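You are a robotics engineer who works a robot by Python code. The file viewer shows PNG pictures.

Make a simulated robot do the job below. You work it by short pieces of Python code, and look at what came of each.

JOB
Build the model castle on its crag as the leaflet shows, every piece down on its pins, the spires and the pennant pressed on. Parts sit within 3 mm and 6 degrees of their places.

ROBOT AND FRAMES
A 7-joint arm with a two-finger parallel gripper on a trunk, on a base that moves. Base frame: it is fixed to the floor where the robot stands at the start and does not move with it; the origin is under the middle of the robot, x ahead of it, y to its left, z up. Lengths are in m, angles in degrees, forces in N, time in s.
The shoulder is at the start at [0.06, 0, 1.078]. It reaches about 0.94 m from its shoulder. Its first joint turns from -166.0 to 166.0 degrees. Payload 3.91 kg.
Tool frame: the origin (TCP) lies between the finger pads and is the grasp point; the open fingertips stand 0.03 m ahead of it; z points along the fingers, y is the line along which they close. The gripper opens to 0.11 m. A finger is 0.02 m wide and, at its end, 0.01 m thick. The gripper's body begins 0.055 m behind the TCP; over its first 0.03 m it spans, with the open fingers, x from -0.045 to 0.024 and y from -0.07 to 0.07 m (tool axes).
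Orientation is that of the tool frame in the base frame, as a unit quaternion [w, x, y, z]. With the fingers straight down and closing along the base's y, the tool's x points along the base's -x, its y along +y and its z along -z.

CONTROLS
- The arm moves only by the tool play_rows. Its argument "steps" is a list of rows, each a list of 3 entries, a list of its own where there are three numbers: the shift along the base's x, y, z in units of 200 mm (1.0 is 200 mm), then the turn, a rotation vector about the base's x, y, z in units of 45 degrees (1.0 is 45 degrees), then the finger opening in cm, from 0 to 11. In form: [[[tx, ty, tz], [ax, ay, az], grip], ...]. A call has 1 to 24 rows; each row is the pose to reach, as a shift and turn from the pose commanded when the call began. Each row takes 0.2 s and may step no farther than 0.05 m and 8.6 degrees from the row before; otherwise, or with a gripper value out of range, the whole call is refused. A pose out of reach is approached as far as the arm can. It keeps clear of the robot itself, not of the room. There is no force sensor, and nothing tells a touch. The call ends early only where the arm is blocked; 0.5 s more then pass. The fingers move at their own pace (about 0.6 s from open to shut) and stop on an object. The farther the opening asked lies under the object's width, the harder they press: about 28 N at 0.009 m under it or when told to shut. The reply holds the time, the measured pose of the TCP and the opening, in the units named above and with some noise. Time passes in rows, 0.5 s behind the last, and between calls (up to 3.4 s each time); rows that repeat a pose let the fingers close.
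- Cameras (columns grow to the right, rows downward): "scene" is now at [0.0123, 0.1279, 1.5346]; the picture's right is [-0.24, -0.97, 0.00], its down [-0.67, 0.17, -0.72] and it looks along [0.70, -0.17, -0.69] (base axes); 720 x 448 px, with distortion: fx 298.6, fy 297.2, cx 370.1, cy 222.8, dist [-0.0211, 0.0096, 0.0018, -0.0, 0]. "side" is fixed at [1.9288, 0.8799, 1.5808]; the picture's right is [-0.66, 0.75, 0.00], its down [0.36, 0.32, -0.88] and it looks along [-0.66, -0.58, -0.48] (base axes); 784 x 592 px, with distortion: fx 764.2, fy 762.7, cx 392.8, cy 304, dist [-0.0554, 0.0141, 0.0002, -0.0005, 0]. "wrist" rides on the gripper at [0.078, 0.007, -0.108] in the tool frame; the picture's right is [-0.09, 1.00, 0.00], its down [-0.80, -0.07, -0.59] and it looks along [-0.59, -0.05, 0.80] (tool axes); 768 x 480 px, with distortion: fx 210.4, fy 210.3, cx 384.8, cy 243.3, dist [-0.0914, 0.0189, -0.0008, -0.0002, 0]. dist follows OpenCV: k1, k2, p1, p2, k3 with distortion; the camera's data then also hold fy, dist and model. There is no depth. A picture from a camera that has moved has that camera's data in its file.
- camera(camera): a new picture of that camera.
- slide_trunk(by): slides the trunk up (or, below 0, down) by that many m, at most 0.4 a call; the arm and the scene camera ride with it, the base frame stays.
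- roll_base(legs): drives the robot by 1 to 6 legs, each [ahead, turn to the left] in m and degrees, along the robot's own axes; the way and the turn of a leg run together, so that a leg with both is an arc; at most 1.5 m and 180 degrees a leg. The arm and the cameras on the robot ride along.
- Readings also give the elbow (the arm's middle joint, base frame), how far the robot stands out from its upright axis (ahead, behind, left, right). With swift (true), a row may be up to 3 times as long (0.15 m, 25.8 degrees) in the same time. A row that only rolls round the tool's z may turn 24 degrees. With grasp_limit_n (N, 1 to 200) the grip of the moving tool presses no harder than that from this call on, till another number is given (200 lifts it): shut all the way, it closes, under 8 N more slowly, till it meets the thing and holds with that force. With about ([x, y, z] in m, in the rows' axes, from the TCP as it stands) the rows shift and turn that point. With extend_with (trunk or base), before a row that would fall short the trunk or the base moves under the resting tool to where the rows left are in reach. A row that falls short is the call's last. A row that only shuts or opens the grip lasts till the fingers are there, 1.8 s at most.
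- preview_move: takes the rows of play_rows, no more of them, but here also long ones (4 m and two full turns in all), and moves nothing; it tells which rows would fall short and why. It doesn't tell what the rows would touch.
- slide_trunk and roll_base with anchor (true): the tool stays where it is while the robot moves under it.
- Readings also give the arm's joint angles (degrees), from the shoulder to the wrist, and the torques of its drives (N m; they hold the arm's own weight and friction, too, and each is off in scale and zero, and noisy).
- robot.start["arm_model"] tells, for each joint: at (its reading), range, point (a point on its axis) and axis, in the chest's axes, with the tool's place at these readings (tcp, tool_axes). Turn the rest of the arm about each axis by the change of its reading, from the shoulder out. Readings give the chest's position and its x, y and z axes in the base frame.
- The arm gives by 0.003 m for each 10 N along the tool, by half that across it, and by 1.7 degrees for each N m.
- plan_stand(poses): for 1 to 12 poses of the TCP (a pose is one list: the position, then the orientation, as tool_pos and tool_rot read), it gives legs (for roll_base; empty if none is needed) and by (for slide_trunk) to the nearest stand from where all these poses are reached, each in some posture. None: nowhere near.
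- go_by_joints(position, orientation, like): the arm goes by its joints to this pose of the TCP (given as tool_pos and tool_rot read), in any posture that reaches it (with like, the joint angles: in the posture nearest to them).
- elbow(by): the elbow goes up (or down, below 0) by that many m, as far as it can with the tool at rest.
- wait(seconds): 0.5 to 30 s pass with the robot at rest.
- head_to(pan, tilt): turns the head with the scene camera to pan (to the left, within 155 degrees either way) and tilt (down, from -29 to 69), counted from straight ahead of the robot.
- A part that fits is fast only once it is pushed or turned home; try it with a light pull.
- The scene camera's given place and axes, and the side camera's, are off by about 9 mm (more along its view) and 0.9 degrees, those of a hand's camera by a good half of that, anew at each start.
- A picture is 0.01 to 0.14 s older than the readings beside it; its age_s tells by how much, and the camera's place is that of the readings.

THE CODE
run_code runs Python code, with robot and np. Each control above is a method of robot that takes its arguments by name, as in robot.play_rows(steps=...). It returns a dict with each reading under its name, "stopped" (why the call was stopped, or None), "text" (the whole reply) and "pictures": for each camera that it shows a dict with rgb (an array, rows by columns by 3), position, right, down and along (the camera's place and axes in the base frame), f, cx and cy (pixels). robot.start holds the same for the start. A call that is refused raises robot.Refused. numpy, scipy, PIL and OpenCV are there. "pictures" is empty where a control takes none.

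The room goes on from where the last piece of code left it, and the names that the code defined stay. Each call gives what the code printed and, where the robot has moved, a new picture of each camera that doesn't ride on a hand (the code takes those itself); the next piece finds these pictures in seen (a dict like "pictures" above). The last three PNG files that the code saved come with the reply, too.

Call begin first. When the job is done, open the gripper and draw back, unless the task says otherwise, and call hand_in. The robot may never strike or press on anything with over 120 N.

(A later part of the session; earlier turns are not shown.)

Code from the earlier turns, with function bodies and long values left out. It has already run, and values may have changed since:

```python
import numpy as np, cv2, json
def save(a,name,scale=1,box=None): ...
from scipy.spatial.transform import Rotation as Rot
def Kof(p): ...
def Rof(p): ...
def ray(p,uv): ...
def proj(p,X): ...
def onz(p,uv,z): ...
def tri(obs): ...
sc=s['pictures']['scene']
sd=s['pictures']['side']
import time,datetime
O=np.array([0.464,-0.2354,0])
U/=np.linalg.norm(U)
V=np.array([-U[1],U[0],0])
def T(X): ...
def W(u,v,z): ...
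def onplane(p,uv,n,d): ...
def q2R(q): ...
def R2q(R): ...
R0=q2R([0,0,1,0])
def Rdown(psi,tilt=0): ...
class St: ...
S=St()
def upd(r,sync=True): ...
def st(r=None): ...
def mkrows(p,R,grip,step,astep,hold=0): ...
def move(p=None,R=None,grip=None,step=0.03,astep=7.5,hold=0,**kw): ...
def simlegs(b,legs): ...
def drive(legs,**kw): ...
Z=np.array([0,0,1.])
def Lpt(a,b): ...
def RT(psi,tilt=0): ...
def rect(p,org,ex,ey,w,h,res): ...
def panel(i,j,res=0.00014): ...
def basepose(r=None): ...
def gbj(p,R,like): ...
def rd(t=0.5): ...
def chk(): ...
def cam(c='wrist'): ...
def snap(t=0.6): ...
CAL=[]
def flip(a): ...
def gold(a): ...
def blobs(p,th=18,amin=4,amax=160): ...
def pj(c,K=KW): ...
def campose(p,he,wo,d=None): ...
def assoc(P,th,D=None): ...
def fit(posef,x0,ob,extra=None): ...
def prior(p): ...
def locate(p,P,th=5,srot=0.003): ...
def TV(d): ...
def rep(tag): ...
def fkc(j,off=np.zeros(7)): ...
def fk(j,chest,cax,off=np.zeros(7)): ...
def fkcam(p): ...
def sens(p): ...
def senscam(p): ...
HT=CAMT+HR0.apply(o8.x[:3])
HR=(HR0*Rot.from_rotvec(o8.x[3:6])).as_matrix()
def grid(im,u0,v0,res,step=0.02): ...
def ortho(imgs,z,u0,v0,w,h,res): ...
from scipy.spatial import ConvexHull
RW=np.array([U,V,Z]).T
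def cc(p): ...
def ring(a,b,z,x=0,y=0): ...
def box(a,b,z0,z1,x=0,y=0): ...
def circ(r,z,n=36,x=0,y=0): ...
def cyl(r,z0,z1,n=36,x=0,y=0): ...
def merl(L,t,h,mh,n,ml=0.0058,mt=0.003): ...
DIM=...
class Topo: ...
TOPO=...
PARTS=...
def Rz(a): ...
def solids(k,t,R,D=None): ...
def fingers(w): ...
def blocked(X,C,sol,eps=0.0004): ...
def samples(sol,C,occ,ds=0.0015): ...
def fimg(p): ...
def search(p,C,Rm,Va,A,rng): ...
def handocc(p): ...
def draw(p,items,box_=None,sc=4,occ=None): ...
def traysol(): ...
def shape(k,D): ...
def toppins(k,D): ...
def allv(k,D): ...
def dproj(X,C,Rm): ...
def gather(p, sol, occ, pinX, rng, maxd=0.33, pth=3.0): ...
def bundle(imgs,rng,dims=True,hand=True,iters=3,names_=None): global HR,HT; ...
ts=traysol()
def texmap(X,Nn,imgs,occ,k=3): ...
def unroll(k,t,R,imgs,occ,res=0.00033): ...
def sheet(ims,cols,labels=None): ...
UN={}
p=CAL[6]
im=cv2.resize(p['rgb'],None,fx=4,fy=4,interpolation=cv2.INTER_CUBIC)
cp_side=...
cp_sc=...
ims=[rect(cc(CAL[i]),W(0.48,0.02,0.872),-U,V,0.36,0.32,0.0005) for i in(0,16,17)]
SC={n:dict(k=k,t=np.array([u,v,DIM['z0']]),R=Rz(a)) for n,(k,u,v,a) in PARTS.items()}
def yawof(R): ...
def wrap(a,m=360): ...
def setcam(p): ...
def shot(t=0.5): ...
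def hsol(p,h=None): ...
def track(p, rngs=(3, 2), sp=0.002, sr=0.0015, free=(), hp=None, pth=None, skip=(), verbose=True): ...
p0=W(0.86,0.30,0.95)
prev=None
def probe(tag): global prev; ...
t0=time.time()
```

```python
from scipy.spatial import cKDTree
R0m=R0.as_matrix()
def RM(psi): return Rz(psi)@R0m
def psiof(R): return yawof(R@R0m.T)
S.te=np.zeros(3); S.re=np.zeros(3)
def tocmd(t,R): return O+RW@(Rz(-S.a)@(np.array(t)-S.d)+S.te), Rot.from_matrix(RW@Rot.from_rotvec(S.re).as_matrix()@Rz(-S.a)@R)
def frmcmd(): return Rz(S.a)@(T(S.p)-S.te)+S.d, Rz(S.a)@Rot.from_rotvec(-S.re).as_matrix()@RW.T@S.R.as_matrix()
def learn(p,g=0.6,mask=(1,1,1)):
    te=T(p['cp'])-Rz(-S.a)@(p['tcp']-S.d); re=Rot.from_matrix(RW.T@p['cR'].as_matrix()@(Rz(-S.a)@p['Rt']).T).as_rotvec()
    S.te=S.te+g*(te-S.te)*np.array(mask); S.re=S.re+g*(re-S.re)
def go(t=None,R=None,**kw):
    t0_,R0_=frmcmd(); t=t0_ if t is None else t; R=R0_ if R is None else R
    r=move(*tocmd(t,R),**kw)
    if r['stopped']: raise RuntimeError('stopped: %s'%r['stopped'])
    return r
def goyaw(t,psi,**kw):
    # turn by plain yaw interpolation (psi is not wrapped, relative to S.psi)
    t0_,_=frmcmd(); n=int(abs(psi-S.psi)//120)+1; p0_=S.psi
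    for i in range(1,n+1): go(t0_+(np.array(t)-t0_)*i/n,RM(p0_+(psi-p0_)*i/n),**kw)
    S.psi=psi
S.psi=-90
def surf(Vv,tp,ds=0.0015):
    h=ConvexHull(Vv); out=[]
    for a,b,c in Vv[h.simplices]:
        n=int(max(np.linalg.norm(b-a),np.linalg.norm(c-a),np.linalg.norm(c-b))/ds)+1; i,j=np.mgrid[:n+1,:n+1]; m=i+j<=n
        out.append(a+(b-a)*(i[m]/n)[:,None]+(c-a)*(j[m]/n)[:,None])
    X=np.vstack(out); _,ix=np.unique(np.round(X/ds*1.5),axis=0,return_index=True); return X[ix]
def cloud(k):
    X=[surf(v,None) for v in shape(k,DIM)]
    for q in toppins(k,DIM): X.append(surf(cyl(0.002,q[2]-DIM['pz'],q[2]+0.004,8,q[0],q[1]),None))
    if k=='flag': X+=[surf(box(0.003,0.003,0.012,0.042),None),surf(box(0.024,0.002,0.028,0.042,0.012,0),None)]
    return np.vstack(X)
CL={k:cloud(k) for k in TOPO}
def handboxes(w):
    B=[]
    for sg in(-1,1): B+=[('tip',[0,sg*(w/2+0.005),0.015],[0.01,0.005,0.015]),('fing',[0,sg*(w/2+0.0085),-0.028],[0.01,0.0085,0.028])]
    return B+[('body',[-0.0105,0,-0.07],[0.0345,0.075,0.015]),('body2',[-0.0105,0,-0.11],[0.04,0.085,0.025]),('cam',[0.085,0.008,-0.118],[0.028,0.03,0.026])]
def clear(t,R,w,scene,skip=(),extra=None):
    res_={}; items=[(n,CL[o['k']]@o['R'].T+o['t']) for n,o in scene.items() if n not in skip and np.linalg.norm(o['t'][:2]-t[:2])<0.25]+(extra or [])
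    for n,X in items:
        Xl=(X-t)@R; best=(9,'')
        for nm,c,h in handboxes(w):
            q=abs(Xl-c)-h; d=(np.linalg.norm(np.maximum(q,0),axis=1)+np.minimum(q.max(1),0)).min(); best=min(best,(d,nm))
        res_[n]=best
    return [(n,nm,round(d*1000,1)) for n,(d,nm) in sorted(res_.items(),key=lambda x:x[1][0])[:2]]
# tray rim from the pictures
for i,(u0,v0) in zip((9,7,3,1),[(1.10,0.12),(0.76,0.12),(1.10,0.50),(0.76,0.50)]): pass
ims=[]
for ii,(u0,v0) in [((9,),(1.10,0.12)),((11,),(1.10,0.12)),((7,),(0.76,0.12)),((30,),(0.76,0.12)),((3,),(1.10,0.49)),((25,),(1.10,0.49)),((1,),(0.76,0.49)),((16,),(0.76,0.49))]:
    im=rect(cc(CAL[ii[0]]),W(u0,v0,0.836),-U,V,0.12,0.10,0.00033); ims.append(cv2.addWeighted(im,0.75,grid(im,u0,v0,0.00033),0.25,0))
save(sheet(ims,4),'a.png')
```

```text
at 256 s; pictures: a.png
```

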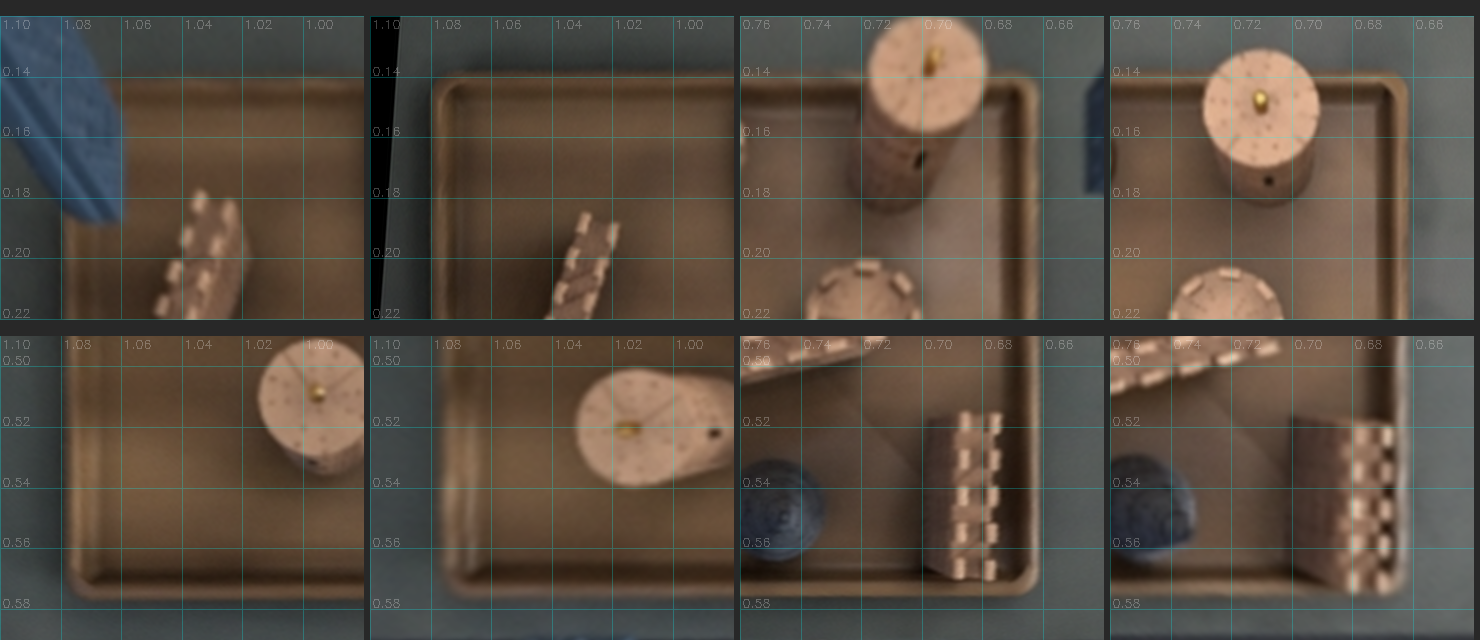

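```python
def handboxes(w):
    B=[]
    for sg in(-1,1): B+=[('tip',[0,sg*(w/2+0.005),0.015],[0.01,0.005,0.015]),('fing',[0,sg*(w/2+0.0085),-0.028],[0.01,0.0085,0.028])]
    return B+[('body',[-0.0105,0,-0.07],[0.0345,0.07,0.015]),('body2',[-0.0105,0,-0.11],[0.037,0.075,0.025]),('cam',[0.085,0.008,-0.118],[0.028,0.03,0.026])]
RIM=[('rim',np.vstack([surf(box(0.417,0.006,0.825,0.838,0.8695,y),None,0.002) for y in(0.141,0.573)]+[surf(box(0.006,0.438,0.825,0.838,x,0.357),None,0.002) for x in(0.664,1.075)]))]
def Ry(a): return Rot.from_euler('y',a,degrees=True).as_matrix()
def grasp(g,tip,lean=0):
    R=Rz(g-180)@R0m@Ry(-lean); return np.array(tip,float)-0.03*R[:,2],R
WID=dict(keepL=.048,hall=.032,keepU=.042,roof=.037,pyr=.047,wl=.012,wm=.012,ws=.012,gate=.028,tower=.032,turret=.027,cap=.034,spire=.034,flag=.013)
for n,a in dict(tA=6.5,tB=5,tC=62,tD=82.5,uA=14,uB=43.5).items(): SC[n]['R']=Rz(a)
TRAY=SC
kx,hx,ky=-0.030,0.041,0.011
# name, slot (x,y,z,yaw), g in castle frame, tip offset in castle frame, lean, symmetry
PLAN=[('keepL',(kx,ky,0,0),0,(0,0,.018),0,360),('hall',(hx,ky,0,0),0,(0,0,.016),0,180),('keepU',(kx,ky,.046,0),0,(0,0,.014),0,180),('roof',(hx,ky,.04,0),0,(0,0,.002),0,180),('pyr',(kx,ky,.084,0),0,(0,0,.002),0,180),
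('wl',(0,.062,0,0),0,(.035,0,.014),12,180),('wm1',(-.092,0,0,90),-90,(0,-.02,.016),25,180),('wm2',(.092,0,0,90),-90,(0,0,.014),0,180),
('tC',(-.092,.062,0,0),0,(0,0,.0365),0,90),('tB',(-.092,-.062,0,0),0,(0,0,.0365),0,90),('tA',(.092,.062,0,0),0,(0,0,.0365),0,90),('tD',(.092,-.062,0,0),0,(0,0,.0365),0,90),
('ws1',(-.049,-.062,0,0),0,(.004,0,.018),-25,180),('gate',(0,-.062,0,0),0,(.008,0,.030),20,180),('ws2',(.049,-.062,0,0),0,(0,0,.016),0,180),
('uA',(-.092,.062,.05,-90),0,(0,0,.014),0,60),('uB',(.092,.062,.05,-90),0,(0,0,.014),0,60),('cA',(-.092,-.062,.05,0),0,(0,0,.003),0,45),('cB',(.092,-.062,.05,0),0,(0,0,.003),0,45),
('sA',(-.092,.062,.086,0),0,(0,0,.002),0,5),('sB',(.092,.062,.086,0),0,(0,0,.002),0,5),('flag',(kx,ky,.126,0),0,(0,0,.002),0,360)]
def plancheck(PLAN,tr,cs):
    tr=dict(tr);cs=dict(cs)
    for n,sl,g,tip,lean,sym in PLAN:
        k=tr[n]['k']; t,R=grasp(g,tip,lean); w=WID[k]; c1=clear(t+sl[:3],R,w+0.005,cs); opts=[]
        for yw in np.arange(0,360,sym):
            Rr=tr[n]['R']@Rz(-sl[3]+yw); ps=wrap(yawof(Rr)+g-180+90)-90
            if -200<ps<20 or sym>=180: opts.append((round(ps),clear(Rr@t+tr[n]['t'],Rr@R,w+0.010,tr,[n],RIM)[0]))
        if len(opts)>4: opts=sorted(opts,key=lambda o:-min(o[1][2],10)+abs(o[0]+90)/100)[:2]
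        print(n,'castle',c1[:1],'tray',opts); cs[n]=dict(k=k,t=np.array(sl[:3]),R=Rz(sl[3])); del tr[n]
plancheck(PLAN,TRAY,{})
```

```text
keepL castle [] tray [(-80, ('tB', 'fing', np.float64(15.3)))]
hall castle [('keepL', 'fing', np.float64(37.0))] tray [(-74, ('cA', 'tip', np.float64(10.9))), (-254, ('cA', 'tip', np.float64(10.9)))]
keepU castle [('keepL', 'tip', np.float64(13.8))] tray [(-12, ('uA', 'tip', np.float64(7.4))), (-192, ('uA', 'tip', np.float64(7.4)))]
roof castle [('hall', 'tip', np.float64(5.4))] tray [(-85, ('wl', 'fing', np.float64(8.0))), (-265, ('wl', 'fing', np.float64(8.0)))]
pyr castle [('keepU', 'tip', np.float64(5.5))] tray [(-7, ('wl', 'fing', np.float64(27.7))), (-187, ('wl', 'fing', np.float64(27.7)))]
wl castle [('roof', 'fing', np.float64(6.9))] tray [(-85, ('tC', 'fing', np.float64(24.2))), (-265, ('rim', 'tip', np.float64(52.5)))]
wm1 castle [('pyr', 'body', np.float64(11.3))] tray [(-176, ('tD', 'fing', np.float64(14.0))), (4, ('flag', 'fing', np.float64(2.6)))]
wm2 castle [('roof', 'fing', np.float64(-5.2))] tray [(-166, ('sB', 'tip', np.float64(13.0))), (14, ('sB', 'tip', np.float64(13.0)))]
tC castle [('wm1', 'tip', np.float64(2.9))] tray [(-118, ('uA', 'tip', np.float64(56.8))), (-28, ('flag', 'tip', np.float64(56.8)))]
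tB castle [('wm1', 'tip', np.float64(2.9))] tray [(-175, ('gate', 'fing', np.float64(62.4))), (-85, ('gate', 'fing', np.float64(68.8))), (5, ('gate', 'fing', np.float64(62.4)))]
tA castle [('wm2', 'tip', np.float64(2.9))] tray [(-174, ('cB', 'tip', np.float64(19.1))), (-84, ('rim', 'tip', np.float64(25.2))), (6, ('cB', 'tip', np.float64(19.1)))]
tD castle [('wm2', 'tip', np.float64(2.9))] tray [(-98, ('uB', 'tip', np.float64(23.0))), (-8, ('rim', 'tip', np.float64(31.7))), (-188, ('rim', 'tip', np.float64(31.7)))]
ws1 castle [('tB', 'fing', np.float64(6.2))] tray [(-109, ('rim', 'tip', np.float64(18.9))), (71, ('uA', 'fing', np.float64(17.1)))]
gate castle [('pyr', 'body', np.float64(15.8))] tray [(-12, ('rim', 'tip', np.float64(44.1))), (-192, ('cB', 'tip', np.float64(43.5)))]
ws2 castle [('pyr', 'body', np.float64(13.6))] tray [(-92, ('rim', 'tip', np.float64(4.3))), (88, ('rim', 'tip', np.float64(4.3)))]
uA castle [('tC', 'tip', np.float64(13.9))] tray [(-76, ('rim', 'tip', np.float64(24.2))), (-16, ('rim', 'tip', np.float64(36.8))), (-196, ('rim', 'tip', np.float64(36.8))), (-136, ('rim', 'tip', np.float64(27.3)))]
uB castle [('tA', 'tip', np.float64(13.9))] tray [(-46, ('rim', 'tip', np.float64(1.5))), (14, ('sA', 'tip', np.float64(-0.0))), (-167, ('sA', 'tip', np.float64(-0.0))), (-106, ('rim', 'tip', np.float64(1.7)))]
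cA castle [('tB', 'tip', np.float64(4.6))] tray [(-85, ('rim', 'tip', np.float64(7.4))), (-130, ('rim', 'tip', np.float64(-4.8)))]
cB castle [('tD', 'tip', np.float64(4.6))] tray [(-94, ('rim', 'tip', np.float64(20.4))), (-49, ('rim', 'tip', np.float64(22.3)))]
sA castle [('uA', 'tip', np.float64(6.3))] tray [(-90, ('rim', 'tip', np.float64(51.1))), (-95, ('rim', 'tip', np.float64(48.4)))]
sB castle [('uB', 'tip', np.float64(6.3))] tray [(-90, ('rim', 'tip', np.float64(12.6))), (-95, ('rim', 'tip', np.float64(9.9)))]
flag castle [('pyr', 'tip', np.float64(3.0))] tray [(11, ('rim', 'body', np.float64(97.6)))]
at 256 s; pictures: none, as the robot has not moved
```

```python
SP=[0.0015,0.0015,0.0002,0.0005,0.0005,0.02]
def roi(p,X,half=(110,75),sc=5,items=None,over=True):
    uv=pj((np.array(X)-p['C'])@p['Rm']); x=int(np.clip(uv[0]-half[0],0,768-2*half[0]));y=int(np.clip(uv[1]-half[1],0,480-2*half[1])); b=(x,y,x+2*half[0],y+2*half[1])
    if items is None: items=[solids(o['k'],o['t'],o['R']) for o in SC.values() if np.linalg.norm(o['t']-X)<0.2]+([hsol(p)] if S.held else [])
    return draw(p,items if over else [],b,sc)
def perr(p,t,R): return (p['tcp']-t)*1000, np.degrees(Rot.from_matrix(p['Rt']@R.T).as_rotvec())
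def approach(n,psi,tip,lean=0,extra=0.010,hover=0.925):
    o=SC[n]; w=WID[o['k']]
    def tgt():
        o=SC[n]; g=psi+180-yawof(o['R'])
        if o['k'] not in('tower','turret','spire','cap'): g=round(g/90)*90
        t,R=grasp(g,tip,lean); return o['R']@t+o['t'],o['R']@R
    t,R=tgt(); S.grip=(w+extra)*100
    goyaw([t[0],t[1],0.985],S.psi+wrap(psiof(R@Ry(lean))-S.psi) if abs(psi-S.psi)<150 else psi)
    go([t[0],t[1],max(hover+0.02,t[2]+0.04)],R,step=0.015)
    p=track(shot(),(4,2.5,2),free={n:SP if o['k'] not in('tower','turret','spire','flag') else SP[:5]+[1e-5]}); learn(p,0.9); t,R=tgt()
    print('clear',clear(t,R,w+extra,SC,[n],RIM),'part',SC[n]['t'],round(yawof(SC[n]['R']),2),p['q'].get(n))
    go([t[0],t[1],max(t[2]+0.012,SC[n]['t'][2]+CL[o['k']][:,2].max()+0.034)],R,step=0.008)
    p=track(shot()); learn(p); print('above',*perr(p,t,R))
    go(t+[0,0,0.003],R,step=0.005); p=track(shot()); learn(p)
    for i in range(3):
        go(t,R,step=0.002); p=track(shot(),verbose=False); e,er=perr(p,t,R); print('at',e.round(2),er.round(2))
        if np.abs(e).max()<0.8: break
        learn(p)
    S.last=p; S.tgt=(t,R); return p
def grab(n,lift=0.06):
    o=SC[n]; p0=S.last; go(grip=0,hold=4); rd(0.5); print('width',S.r['width'])
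    S.grip=0; p=shot(); del SC[n]
    S.held=dict(n=n,k=o['k'],t=p0['Rt'].T@(o['t']-p0['tcp']),R=p0['Rt'].T@o['R']); h=S.held; t0_=h['t'].copy(); h['t'][1]=0
    print('held prior',t0_*1000)
    t,R=frmcmd(); go(t+[0,0,0.012],step=0.003); go(t+[0,0,lift],step=0.012)
    p=track(shot(),(3,2,2),hp=hsig()); hinfo(p); S.last=p; return p
def hsig(a=1.0):
    rnd=S.held['k'] in('tower','turret','spire','flag')
    return np.array([0.001,0.0007,0.0007,0.004,0.01,1e-5 if rnd else 0.015])*a
def hinfo(p):
    h=S.held; print('held',h['n'],(h['t']*1000).round(2),'ypr',Rot.from_matrix(R0m@h['R']).as_euler('ZYX',degrees=True).round(2),p['q'].get('held'),'w',p['w'])
p=approach('keepL',-80,(0,0,.018))
save(roi(p,SC['keepL']['t']+[0,0,.03]),'a.png')
```

```text
trk d [ 0.55 -0.26  0.17] [-0.03 -0.01 -0.03] n 1531 med 0.26
clear [('tB', 'fing', np.float64(15.6)), ('gate', 'tip', np.float64(23.7))] part [0.7364 0.3659 0.8256] 100.07 (204, 0.17)
  trk d [0.25 0.16 0.47] [-0.05  0.04 -0.05] n 984 med 0.28
above [-0.0188 -0.619  44.962 ] [0.0349 0.1151 0.1626]
  trk d [ 0.23  0.53 -0.18] [-0.   -0.01 -0.03] n 483 med 0.35
at [-0.43  0.02  0.27] [ 0.02 -0.18 -0.16]
at 264 s; pictures: scene, side, a.png
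```

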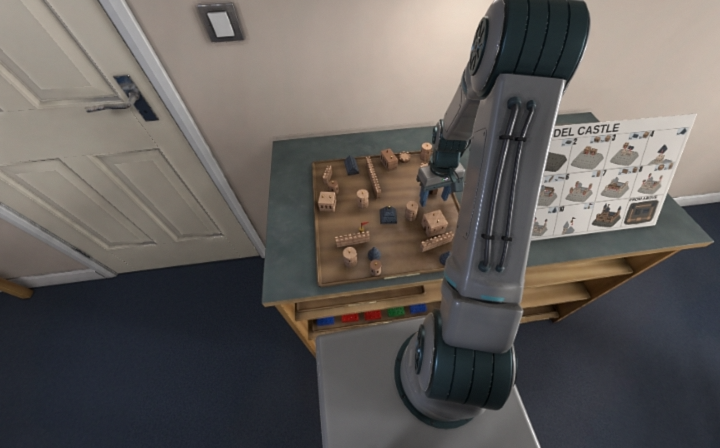

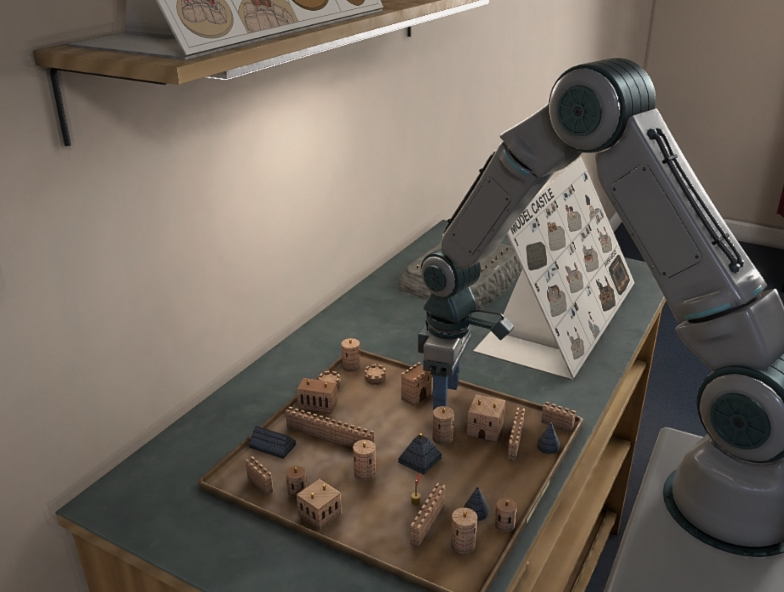

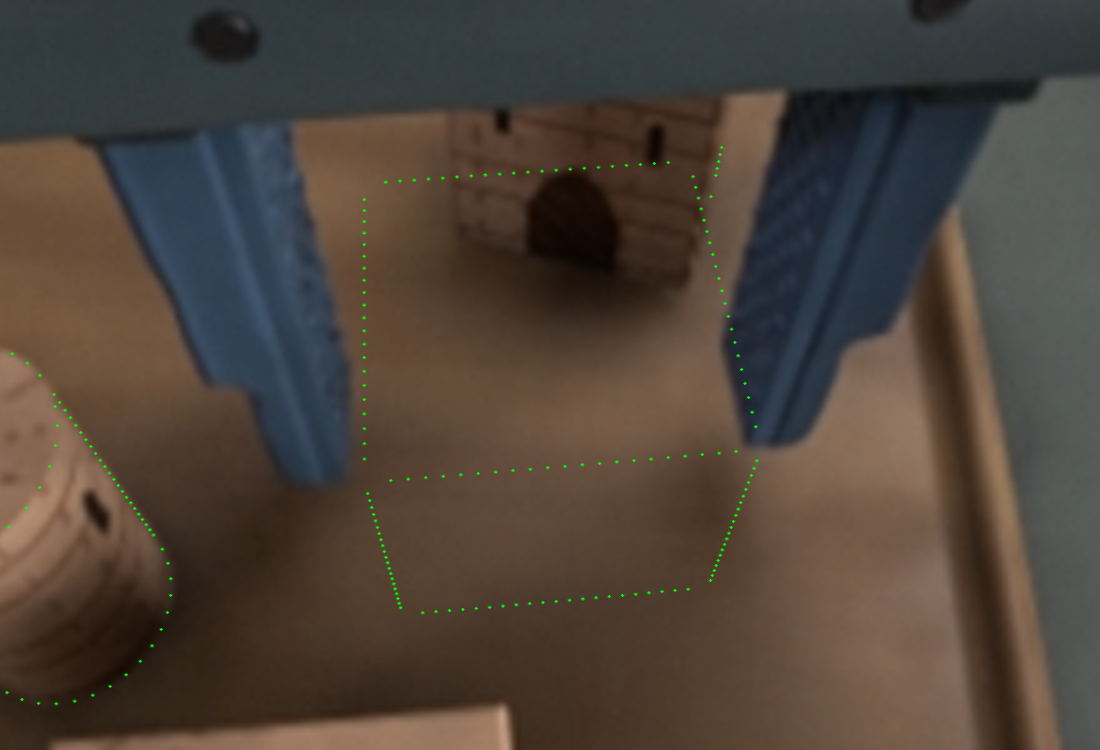

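```python
print(S.r['text']); print(p['q'])
LOG=[]
def shot(t=0.5):
    p=setcam(snap(t)); LOG.append(p)
    if len(LOG)>400: del LOG[0]
    for q in LOG[:-12]: q.pop('F',None)
    return p
pb=p
t,R=frmcmd(); go([t[0],t[1],0.95],step=0.01); go([0.75,0.40,0.96],RM(-90)); S.psi=-90
p=track(shot(),skip=['keepL']); print(p['q'])
save(draw(p,[solids(o['k'],o['t'],o['R']) for o in SC.values()],(128,0,638,290),3),'a.png')
im=rect(cc(p),W(0.82,0.32,0.8717),-U,V,0.18,0.2,0.00025); save(cv2.addWeighted(im,0.75,grid(im,0.82,0.32,0.00025),0.25,0),'b.png')
```

```text
time_s: 264.2
tool_pos: [1.1109, 0.2718, 0.8729]
tool_rot: [0.002, 0.562, 0.827, 0.002]
width: 0.0577
joint angles: [19.6, 36.3, 3.2, 113.2, -3.4, 30.7, -22.0]
joint torques: [-0.23, -17.44, 0.3, -5.48, -0.03, 0.0, 0.0]
elbow: [1.1133, 0.4798, 1.3607]
trunk travel left (down, up): [-0.523, 0.087]
robot x, y, heading: [1.1244, 0.7986, -76.3]
stands out: [0.56, 0.257, 0.258, 0.258]
chest position: [1.1223, 0.795, 1.0765]
chest axes: [[0.2372, -0.9715, -0.0001], [0.9715, 0.2372, 0.0], [0.0, -0.0001, 1.0]]
head pan, tilt: [-10.0, 55.0]
{'tB': (112, 0.22), 'tC': (61, 0.52), 'keepL': (58, 0.75), 'gate': (8, 1.16), 'wm2': (37, 0.19), 'pyr': (159, 0.42), 'flag': (43, 0.21)}
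  trk d [ 0.06 -0.27 -0.13] [ 0.    0.   -0.01] n 1434 med 0.27
{'tB': (109, 0.21), 'tC': (111, 0.35), 'tD': (37, 0.46), 'sA': (109, 0.3), 'sB': (19, 0.27), 'gate': (140, 0.48), 'wl': (157, 0.37), 'wm1': (226, 0.16), 'wm2': (183, 0.24), 'ws2': (124, 0.28), 'pyr': (174, 0.24), 'flag': (45, 0.21)}
at 267 s; pictures: scene, side, a.png, b.png
```

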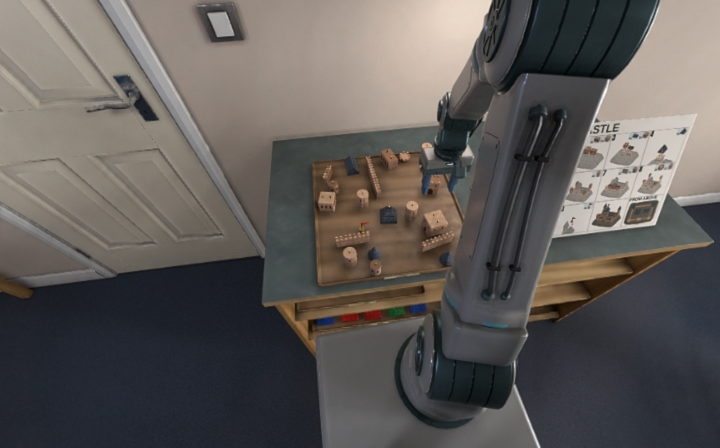

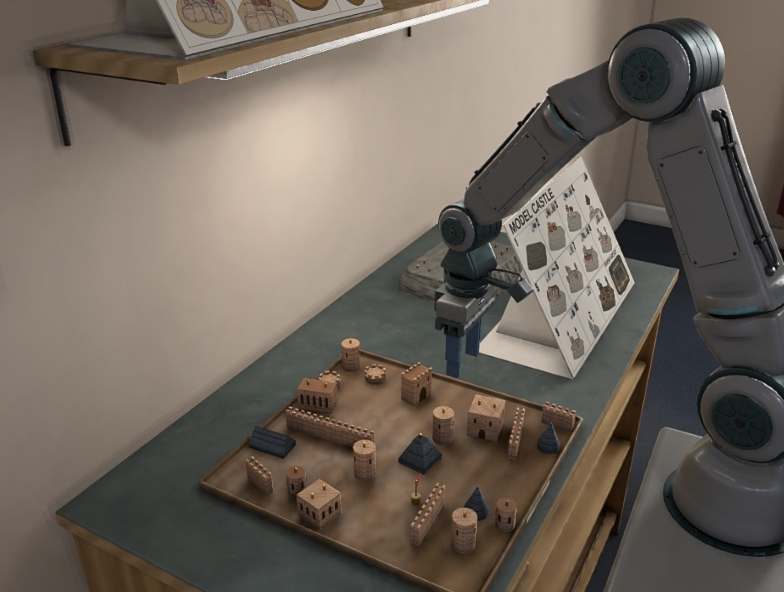

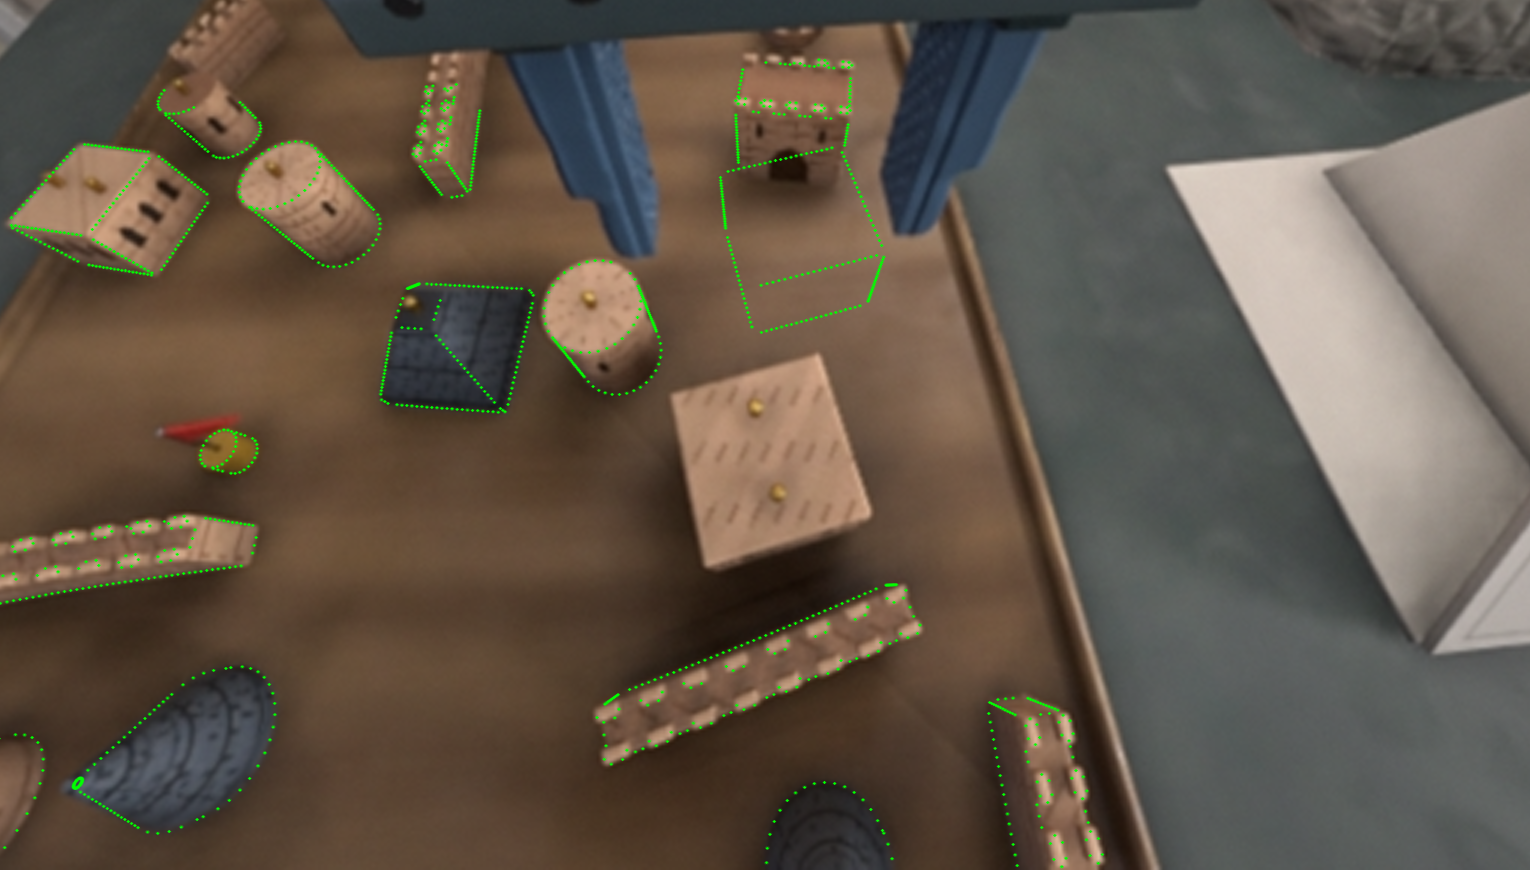

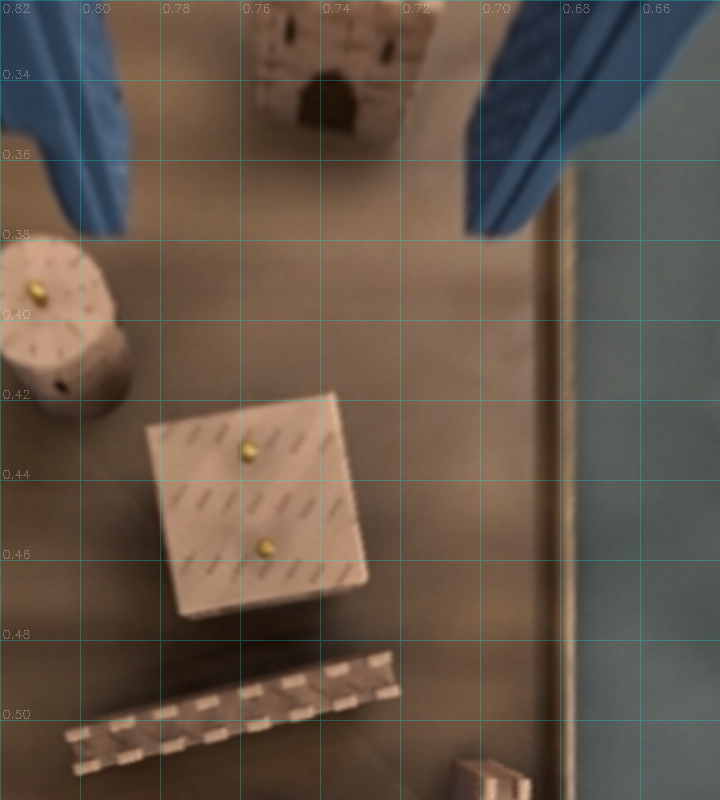

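```python
SC['keepL']['t'][:2]=[0.756,0.446]
track(p,(4,2.5,2),free={'keepL':[0.003,0.003,0.0002,0.0005,0.0005,0.03]}); print(SC['keepL']['t'],yawof(SC['keepL']['R']),p['q']['keepL'])
def okpart(p,n,lim=0.55):
    q=p['q'].get(n)
    if q is None or q[1]>lim: 
        save(roi(p,SC[n]['t']+[0,0,.02]),'a.png'); raise RuntimeError('part %s does not fit: %s'%(n,q))
    return q
def approach(n,psi,tip,lean=0,extra=0.010,hover=0.925,lim=0.55):
    o=SC[n]; w=WID[o['k']]; fr={n:SP if o['k'] not in('tower','turret','spire','flag') else SP[:5]+[1e-5]}
    def tgt():
        o=SC[n]; g=psi+180-yawof(o['R'])
        if o['k'] not in('tower','turret','spire','cap'): g=round(g/90)*90
        t,R=grasp(g,tip,lean); return o['R']@t+o['t'],o['R']@R
    t,R=tgt(); S.grip=(w+extra)*100
    goyaw([t[0],t[1],0.985],psi)
    go([t[0],t[1],max(hover+0.02,t[2]+0.04)],R,step=0.015)
    p=track(shot(),(4,2.5,2),free=fr,verbose=False); okpart(p,n,lim); learn(p,0.9); t,R=tgt()
    print('clear',clear(t,R,w+extra,SC,[n],RIM),'part',SC[n]['t'],round(yawof(SC[n]['R']),2),p['q'].get(n))
    go([t[0],t[1],max(t[2]+0.012,SC[n]['t'][2]+CL[o['k']][:,2].max()+0.034)],R,step=0.008)
    p=track(shot(),verbose=False); learn(p); print('above',*perr(p,t,R),okpart(p,n,lim))
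    go(t+[0,0,0.003],R,step=0.005); p=track(shot(),verbose=False); learn(p); okpart(p,n,lim)
    for i in range(3):
        go(t,R,step=0.002); p=track(shot(),verbose=False); e,er=perr(p,t,R); print('at',e.round(2),er.round(2),okpart(p,n,lim))
        if np.abs(e).max()<0.8: break
        learn(p)
    S.last=p; S.tgt=(t,R); return p
p=approach('keepL',-80,(0,0,.018))
save(roi(p,SC['keepL']['t']+[0,0,.03]),'a.png')
```

```text
trk d [-0.02  0.03  0.04] [-0.01  0.   -0.  ] n 1602 med 0.25
[0.7558 0.4459 0.8256] 100.24562761761072 (122, 0.09)
clear [('tB', 'fing', np.float64(31.8)), ('wm2', 'tip', np.float64(32.7))] part [0.7556 0.4459 0.8256] 100.34 (205, 0.13)
above [-0.8725  1.1257 43.3111] [-0.1663 -0.1016  0.0499] (204, 0.13)
at [-0.04  0.18  0.22] [0.22 0.19 0.09] (205, 0.19)
at 275 s; pictures: scene, side, a.png
```

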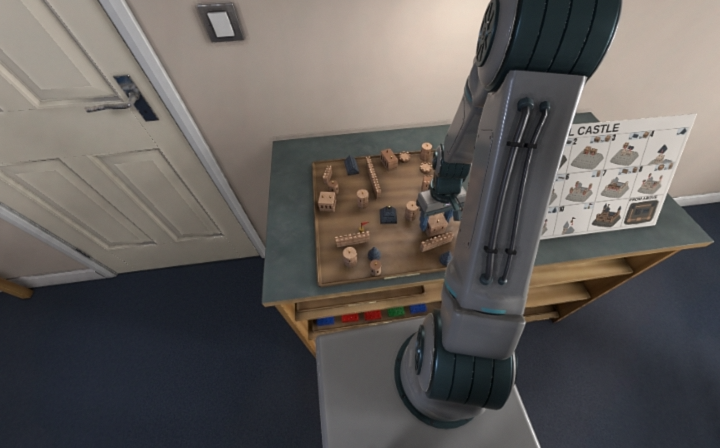

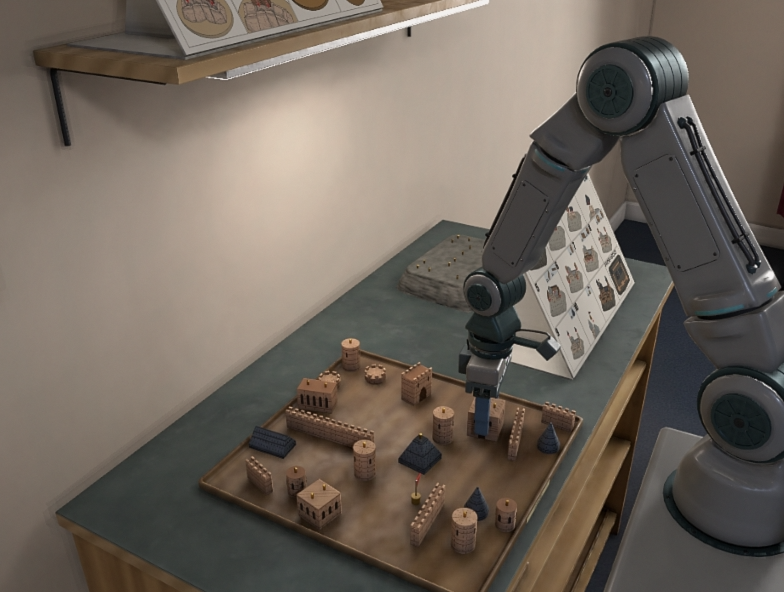

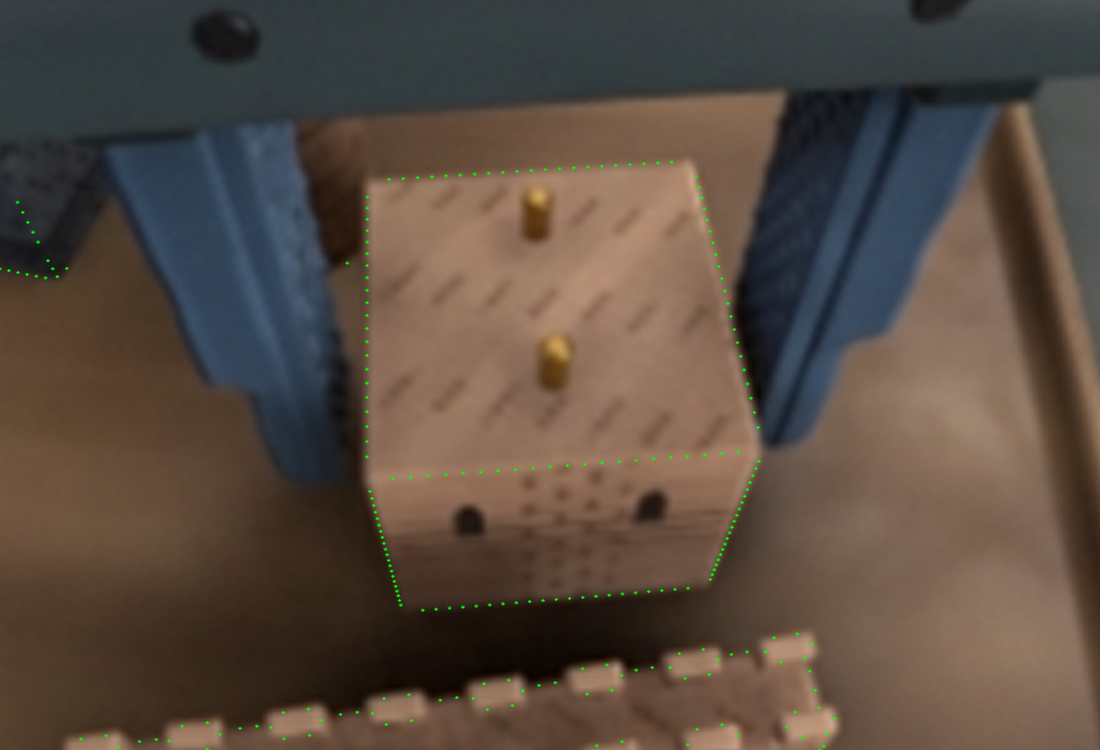

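```python
p=grab('keepL')
# pin outline check
im=cv2.resize(p['rgb'],None,fx=10,fy=10,interpolation=cv2.INTER_CUBIC); h=S.held
for x in(-.012,.012):
    for z,r_ in((0,.002),(.008,.002),(.010,.0005)):
        X=(circ(r_,DIM['klh']+z,16,x,0)@h['R'].T+h['t']-HT)@HR
        for q in pj(X): cv2.circle(im,tuple(((q+.5)*10).astype(int)),1,(0,255,0),-1)
save(flip(im[1750:2900,3200:4300]),'a.png')
```

```text
width 0.0477
held prior [-0.3985  0.1281 48.2195]
  trk d [0.57 0.11 0.01] [ 0.01 -0.   -0.04] n 1442 med 0.19
held keepL [-0.57 -0.08 48.44] ypr [-179.79   -0.11    0.06] (163, 0.12) w 0.0477
at 280 s; pictures: scene, side, a.png
```

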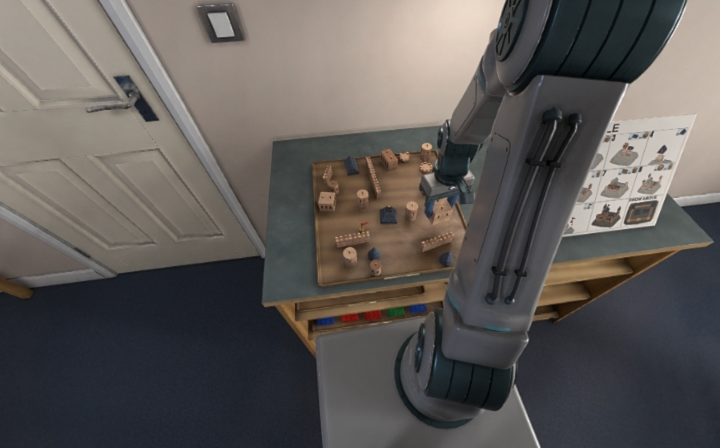

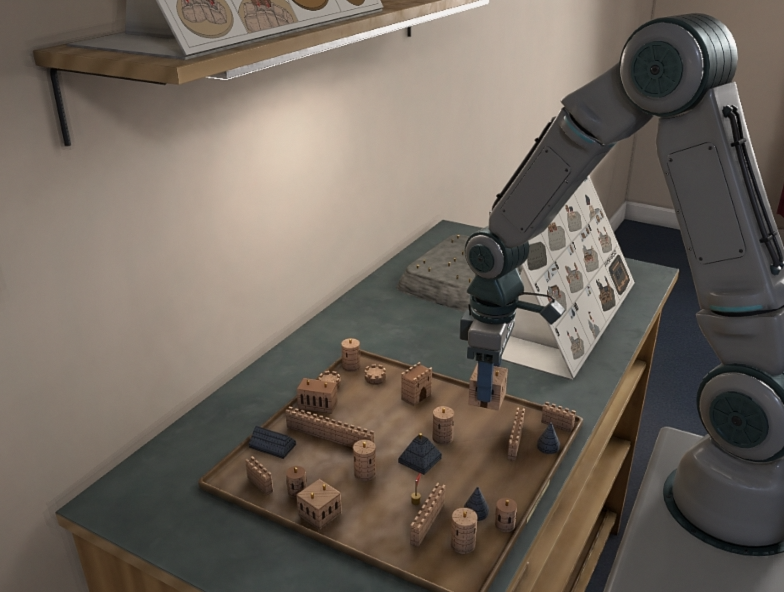

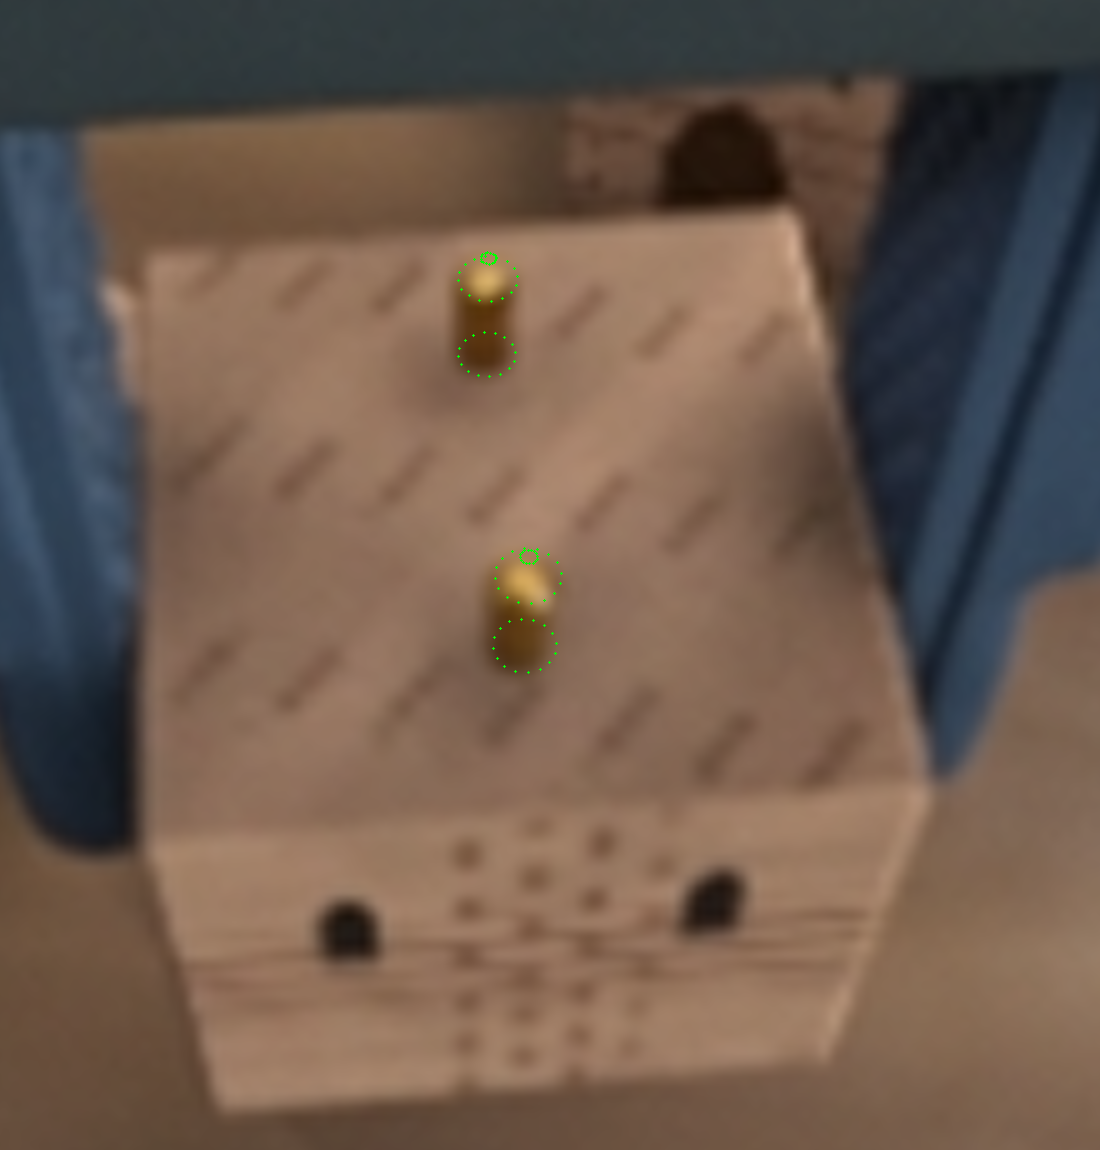

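```python
def sync():
    r=S.r; t,R=fk(r['joint angles'],r['chest position'],r['chest axes']); S.p=0.6*t+0.4*np.array(r['tool_pos']); S.R=Rot.from_matrix(R); S.te=np.zeros(3); S.re=np.zeros(3)
def drv(legs):
    r=robot.roll_base(legs=[[float(a),float(b)] for a,b in legs]); S.r=r; sync()
    if r['stopped']: print(basepose()); raise RuntimeError('base stopped: %s'%r['stopped'])
    return r
def face(h,tol=0.8):
    for i in range(3):
        e=wrap(h-basepose()[2])
        if abs(e)<tol: break
        drv([(0,e)])
def goto(u,v,rev=False,tol=0.8):
    b=basepose(); h=np.degrees(np.arctan2(v-b[1],u-b[0]))+(180 if rev else 0); face(h,tol)
    b=basepose(); d=(u-b[0])*np.cos(np.radians(b[2]))+(v-b[1])*np.sin(np.radians(b[2])); drv([(d,0)]); S.path.append(basepose().round(3).tolist())
def carry(z=1.13,up=1.0):
    t,R=frmcmd(); b=basepose()
    if t[2]<up: go([t[0],t[1],up],step=0.02)
    hd=np.radians(b[2]); goyaw([b[0]+0.32*np.cos(hd),b[1]+0.32*np.sin(hd),z],b[2],step=0.04)
S.path=[]
def to_crag():
    S.path=[]; b=basepose(); drv([((b[1]-0.975),0)]); S.path.append(basepose().round(3).tolist())
    goto(-0.17,0.975,True); goto(-0.47,0.395,True); goto(-0.282,0.385); S.psi=basepose()[2]; print(S.path)
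def to_tray(u=0.86):
    S.path=[]; b=basepose(); drv([(-0.46-b[0],0)]); S.path.append(basepose().round(3).tolist())
    goto(-0.17,0.975); goto(u,0.975); face(-90,1.5); drv([(basepose()[1]-0.878,0)]); S.path.append(basepose().round(3).tolist()); S.psi=basepose()[2]; print(S.path)
carry(1.19); S.r=robot.slide_trunk(by=-0.07); sync(); st()
S.r=robot.head_to(pan=-15,tilt=50)
b=basepose(); drv([((b[1]-0.975),0)]); goto(-0.17,0.975,True); print(S.path); st()
```

```text
t 284.9 pos [1.1964, 0.4853, 1.1202] T [0.8632 0.5574 1.1202] ypr [-75.94   0.11  -0.23] w 0.0477 j [17.4, -19.7, 12.5, 124.4, 4.1, 74.9, -7.1] elb [0.887 0.902 1.382] stop None
[[-0.188, 0.982, -0.495]]
t 296.8 pos [0.3946, 0.7465, 1.12] T [0.1309 0.9756 1.12  ] ypr [11.48  0.14 -0.22] w 0.0477 j [17.4, -19.7, 12.5, 124.5, 4.1, 74.9, -7.1] elb [-0.215  1.017  1.38 ] stop None
at 297 s; pictures: scene, side
```

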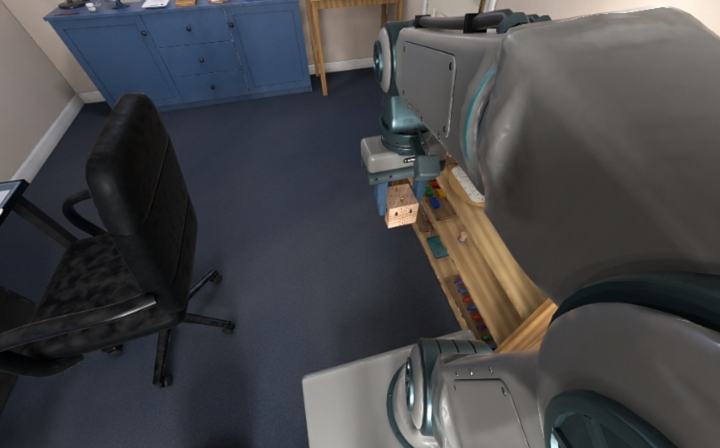

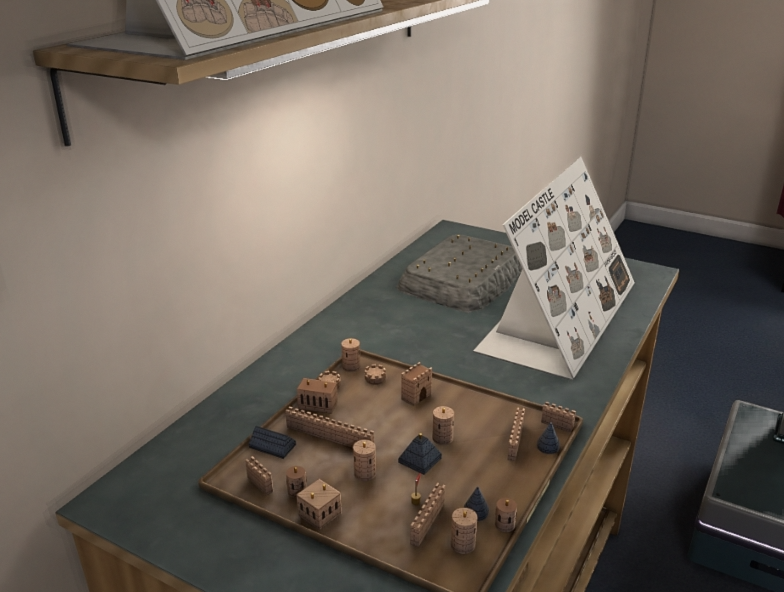

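```python
simlegs(basepose(),[(0,64),(-0.65,0),(0,-66),(0.19,0)])
goto(-0.47,0.395,True); face(-3); print(S.path,basepose())
TRAY=SC; SC={}
p=shot()
im=cv2.resize(p['rgb'],None,fx=2,fy=2,interpolation=cv2.INTER_CUBIC)
for X in [(0,0,.8235),(0,.593,.8235),(0.124,.373,1.088),(0.124,.523,.825),(0.016,-.006,0),(.003,.563,0)]:
    q=pj((np.array(X)-p['C'])@p['Rm']); cv2.circle(im,tuple((q*2).astype(int)),5,(0,255,0),1)
save(flip(im),'a.png')
```

```text
(0, 64) [-0.188  0.982 63.505] {'wall': np.float64(0.652), 'table': np.float64(0.116), 'chair': np.float64(0.138)}
(-0.65, 0) [-0.478  0.4   63.505] {'wall': np.float64(0.082), 'table': np.float64(0.08), 'chair': np.float64(0.119)}
(0, -66) [-0.478  0.4   -2.495] {'wall': np.float64(0.071), 'table': np.float64(0.143), 'chair': np.float64(0.186)}
(0.19, 0) [-0.288  0.392 -2.495] {'wall': np.float64(0.135), 'table': np.float64(0.028), 'chair': np.float64(0.239)}
[[-0.188, 0.982, -0.495], [-0.468, 0.393, 65.233]] [-0.4684  0.3926 -3.2622]
at 308 s; pictures: scene, side, a.png
```

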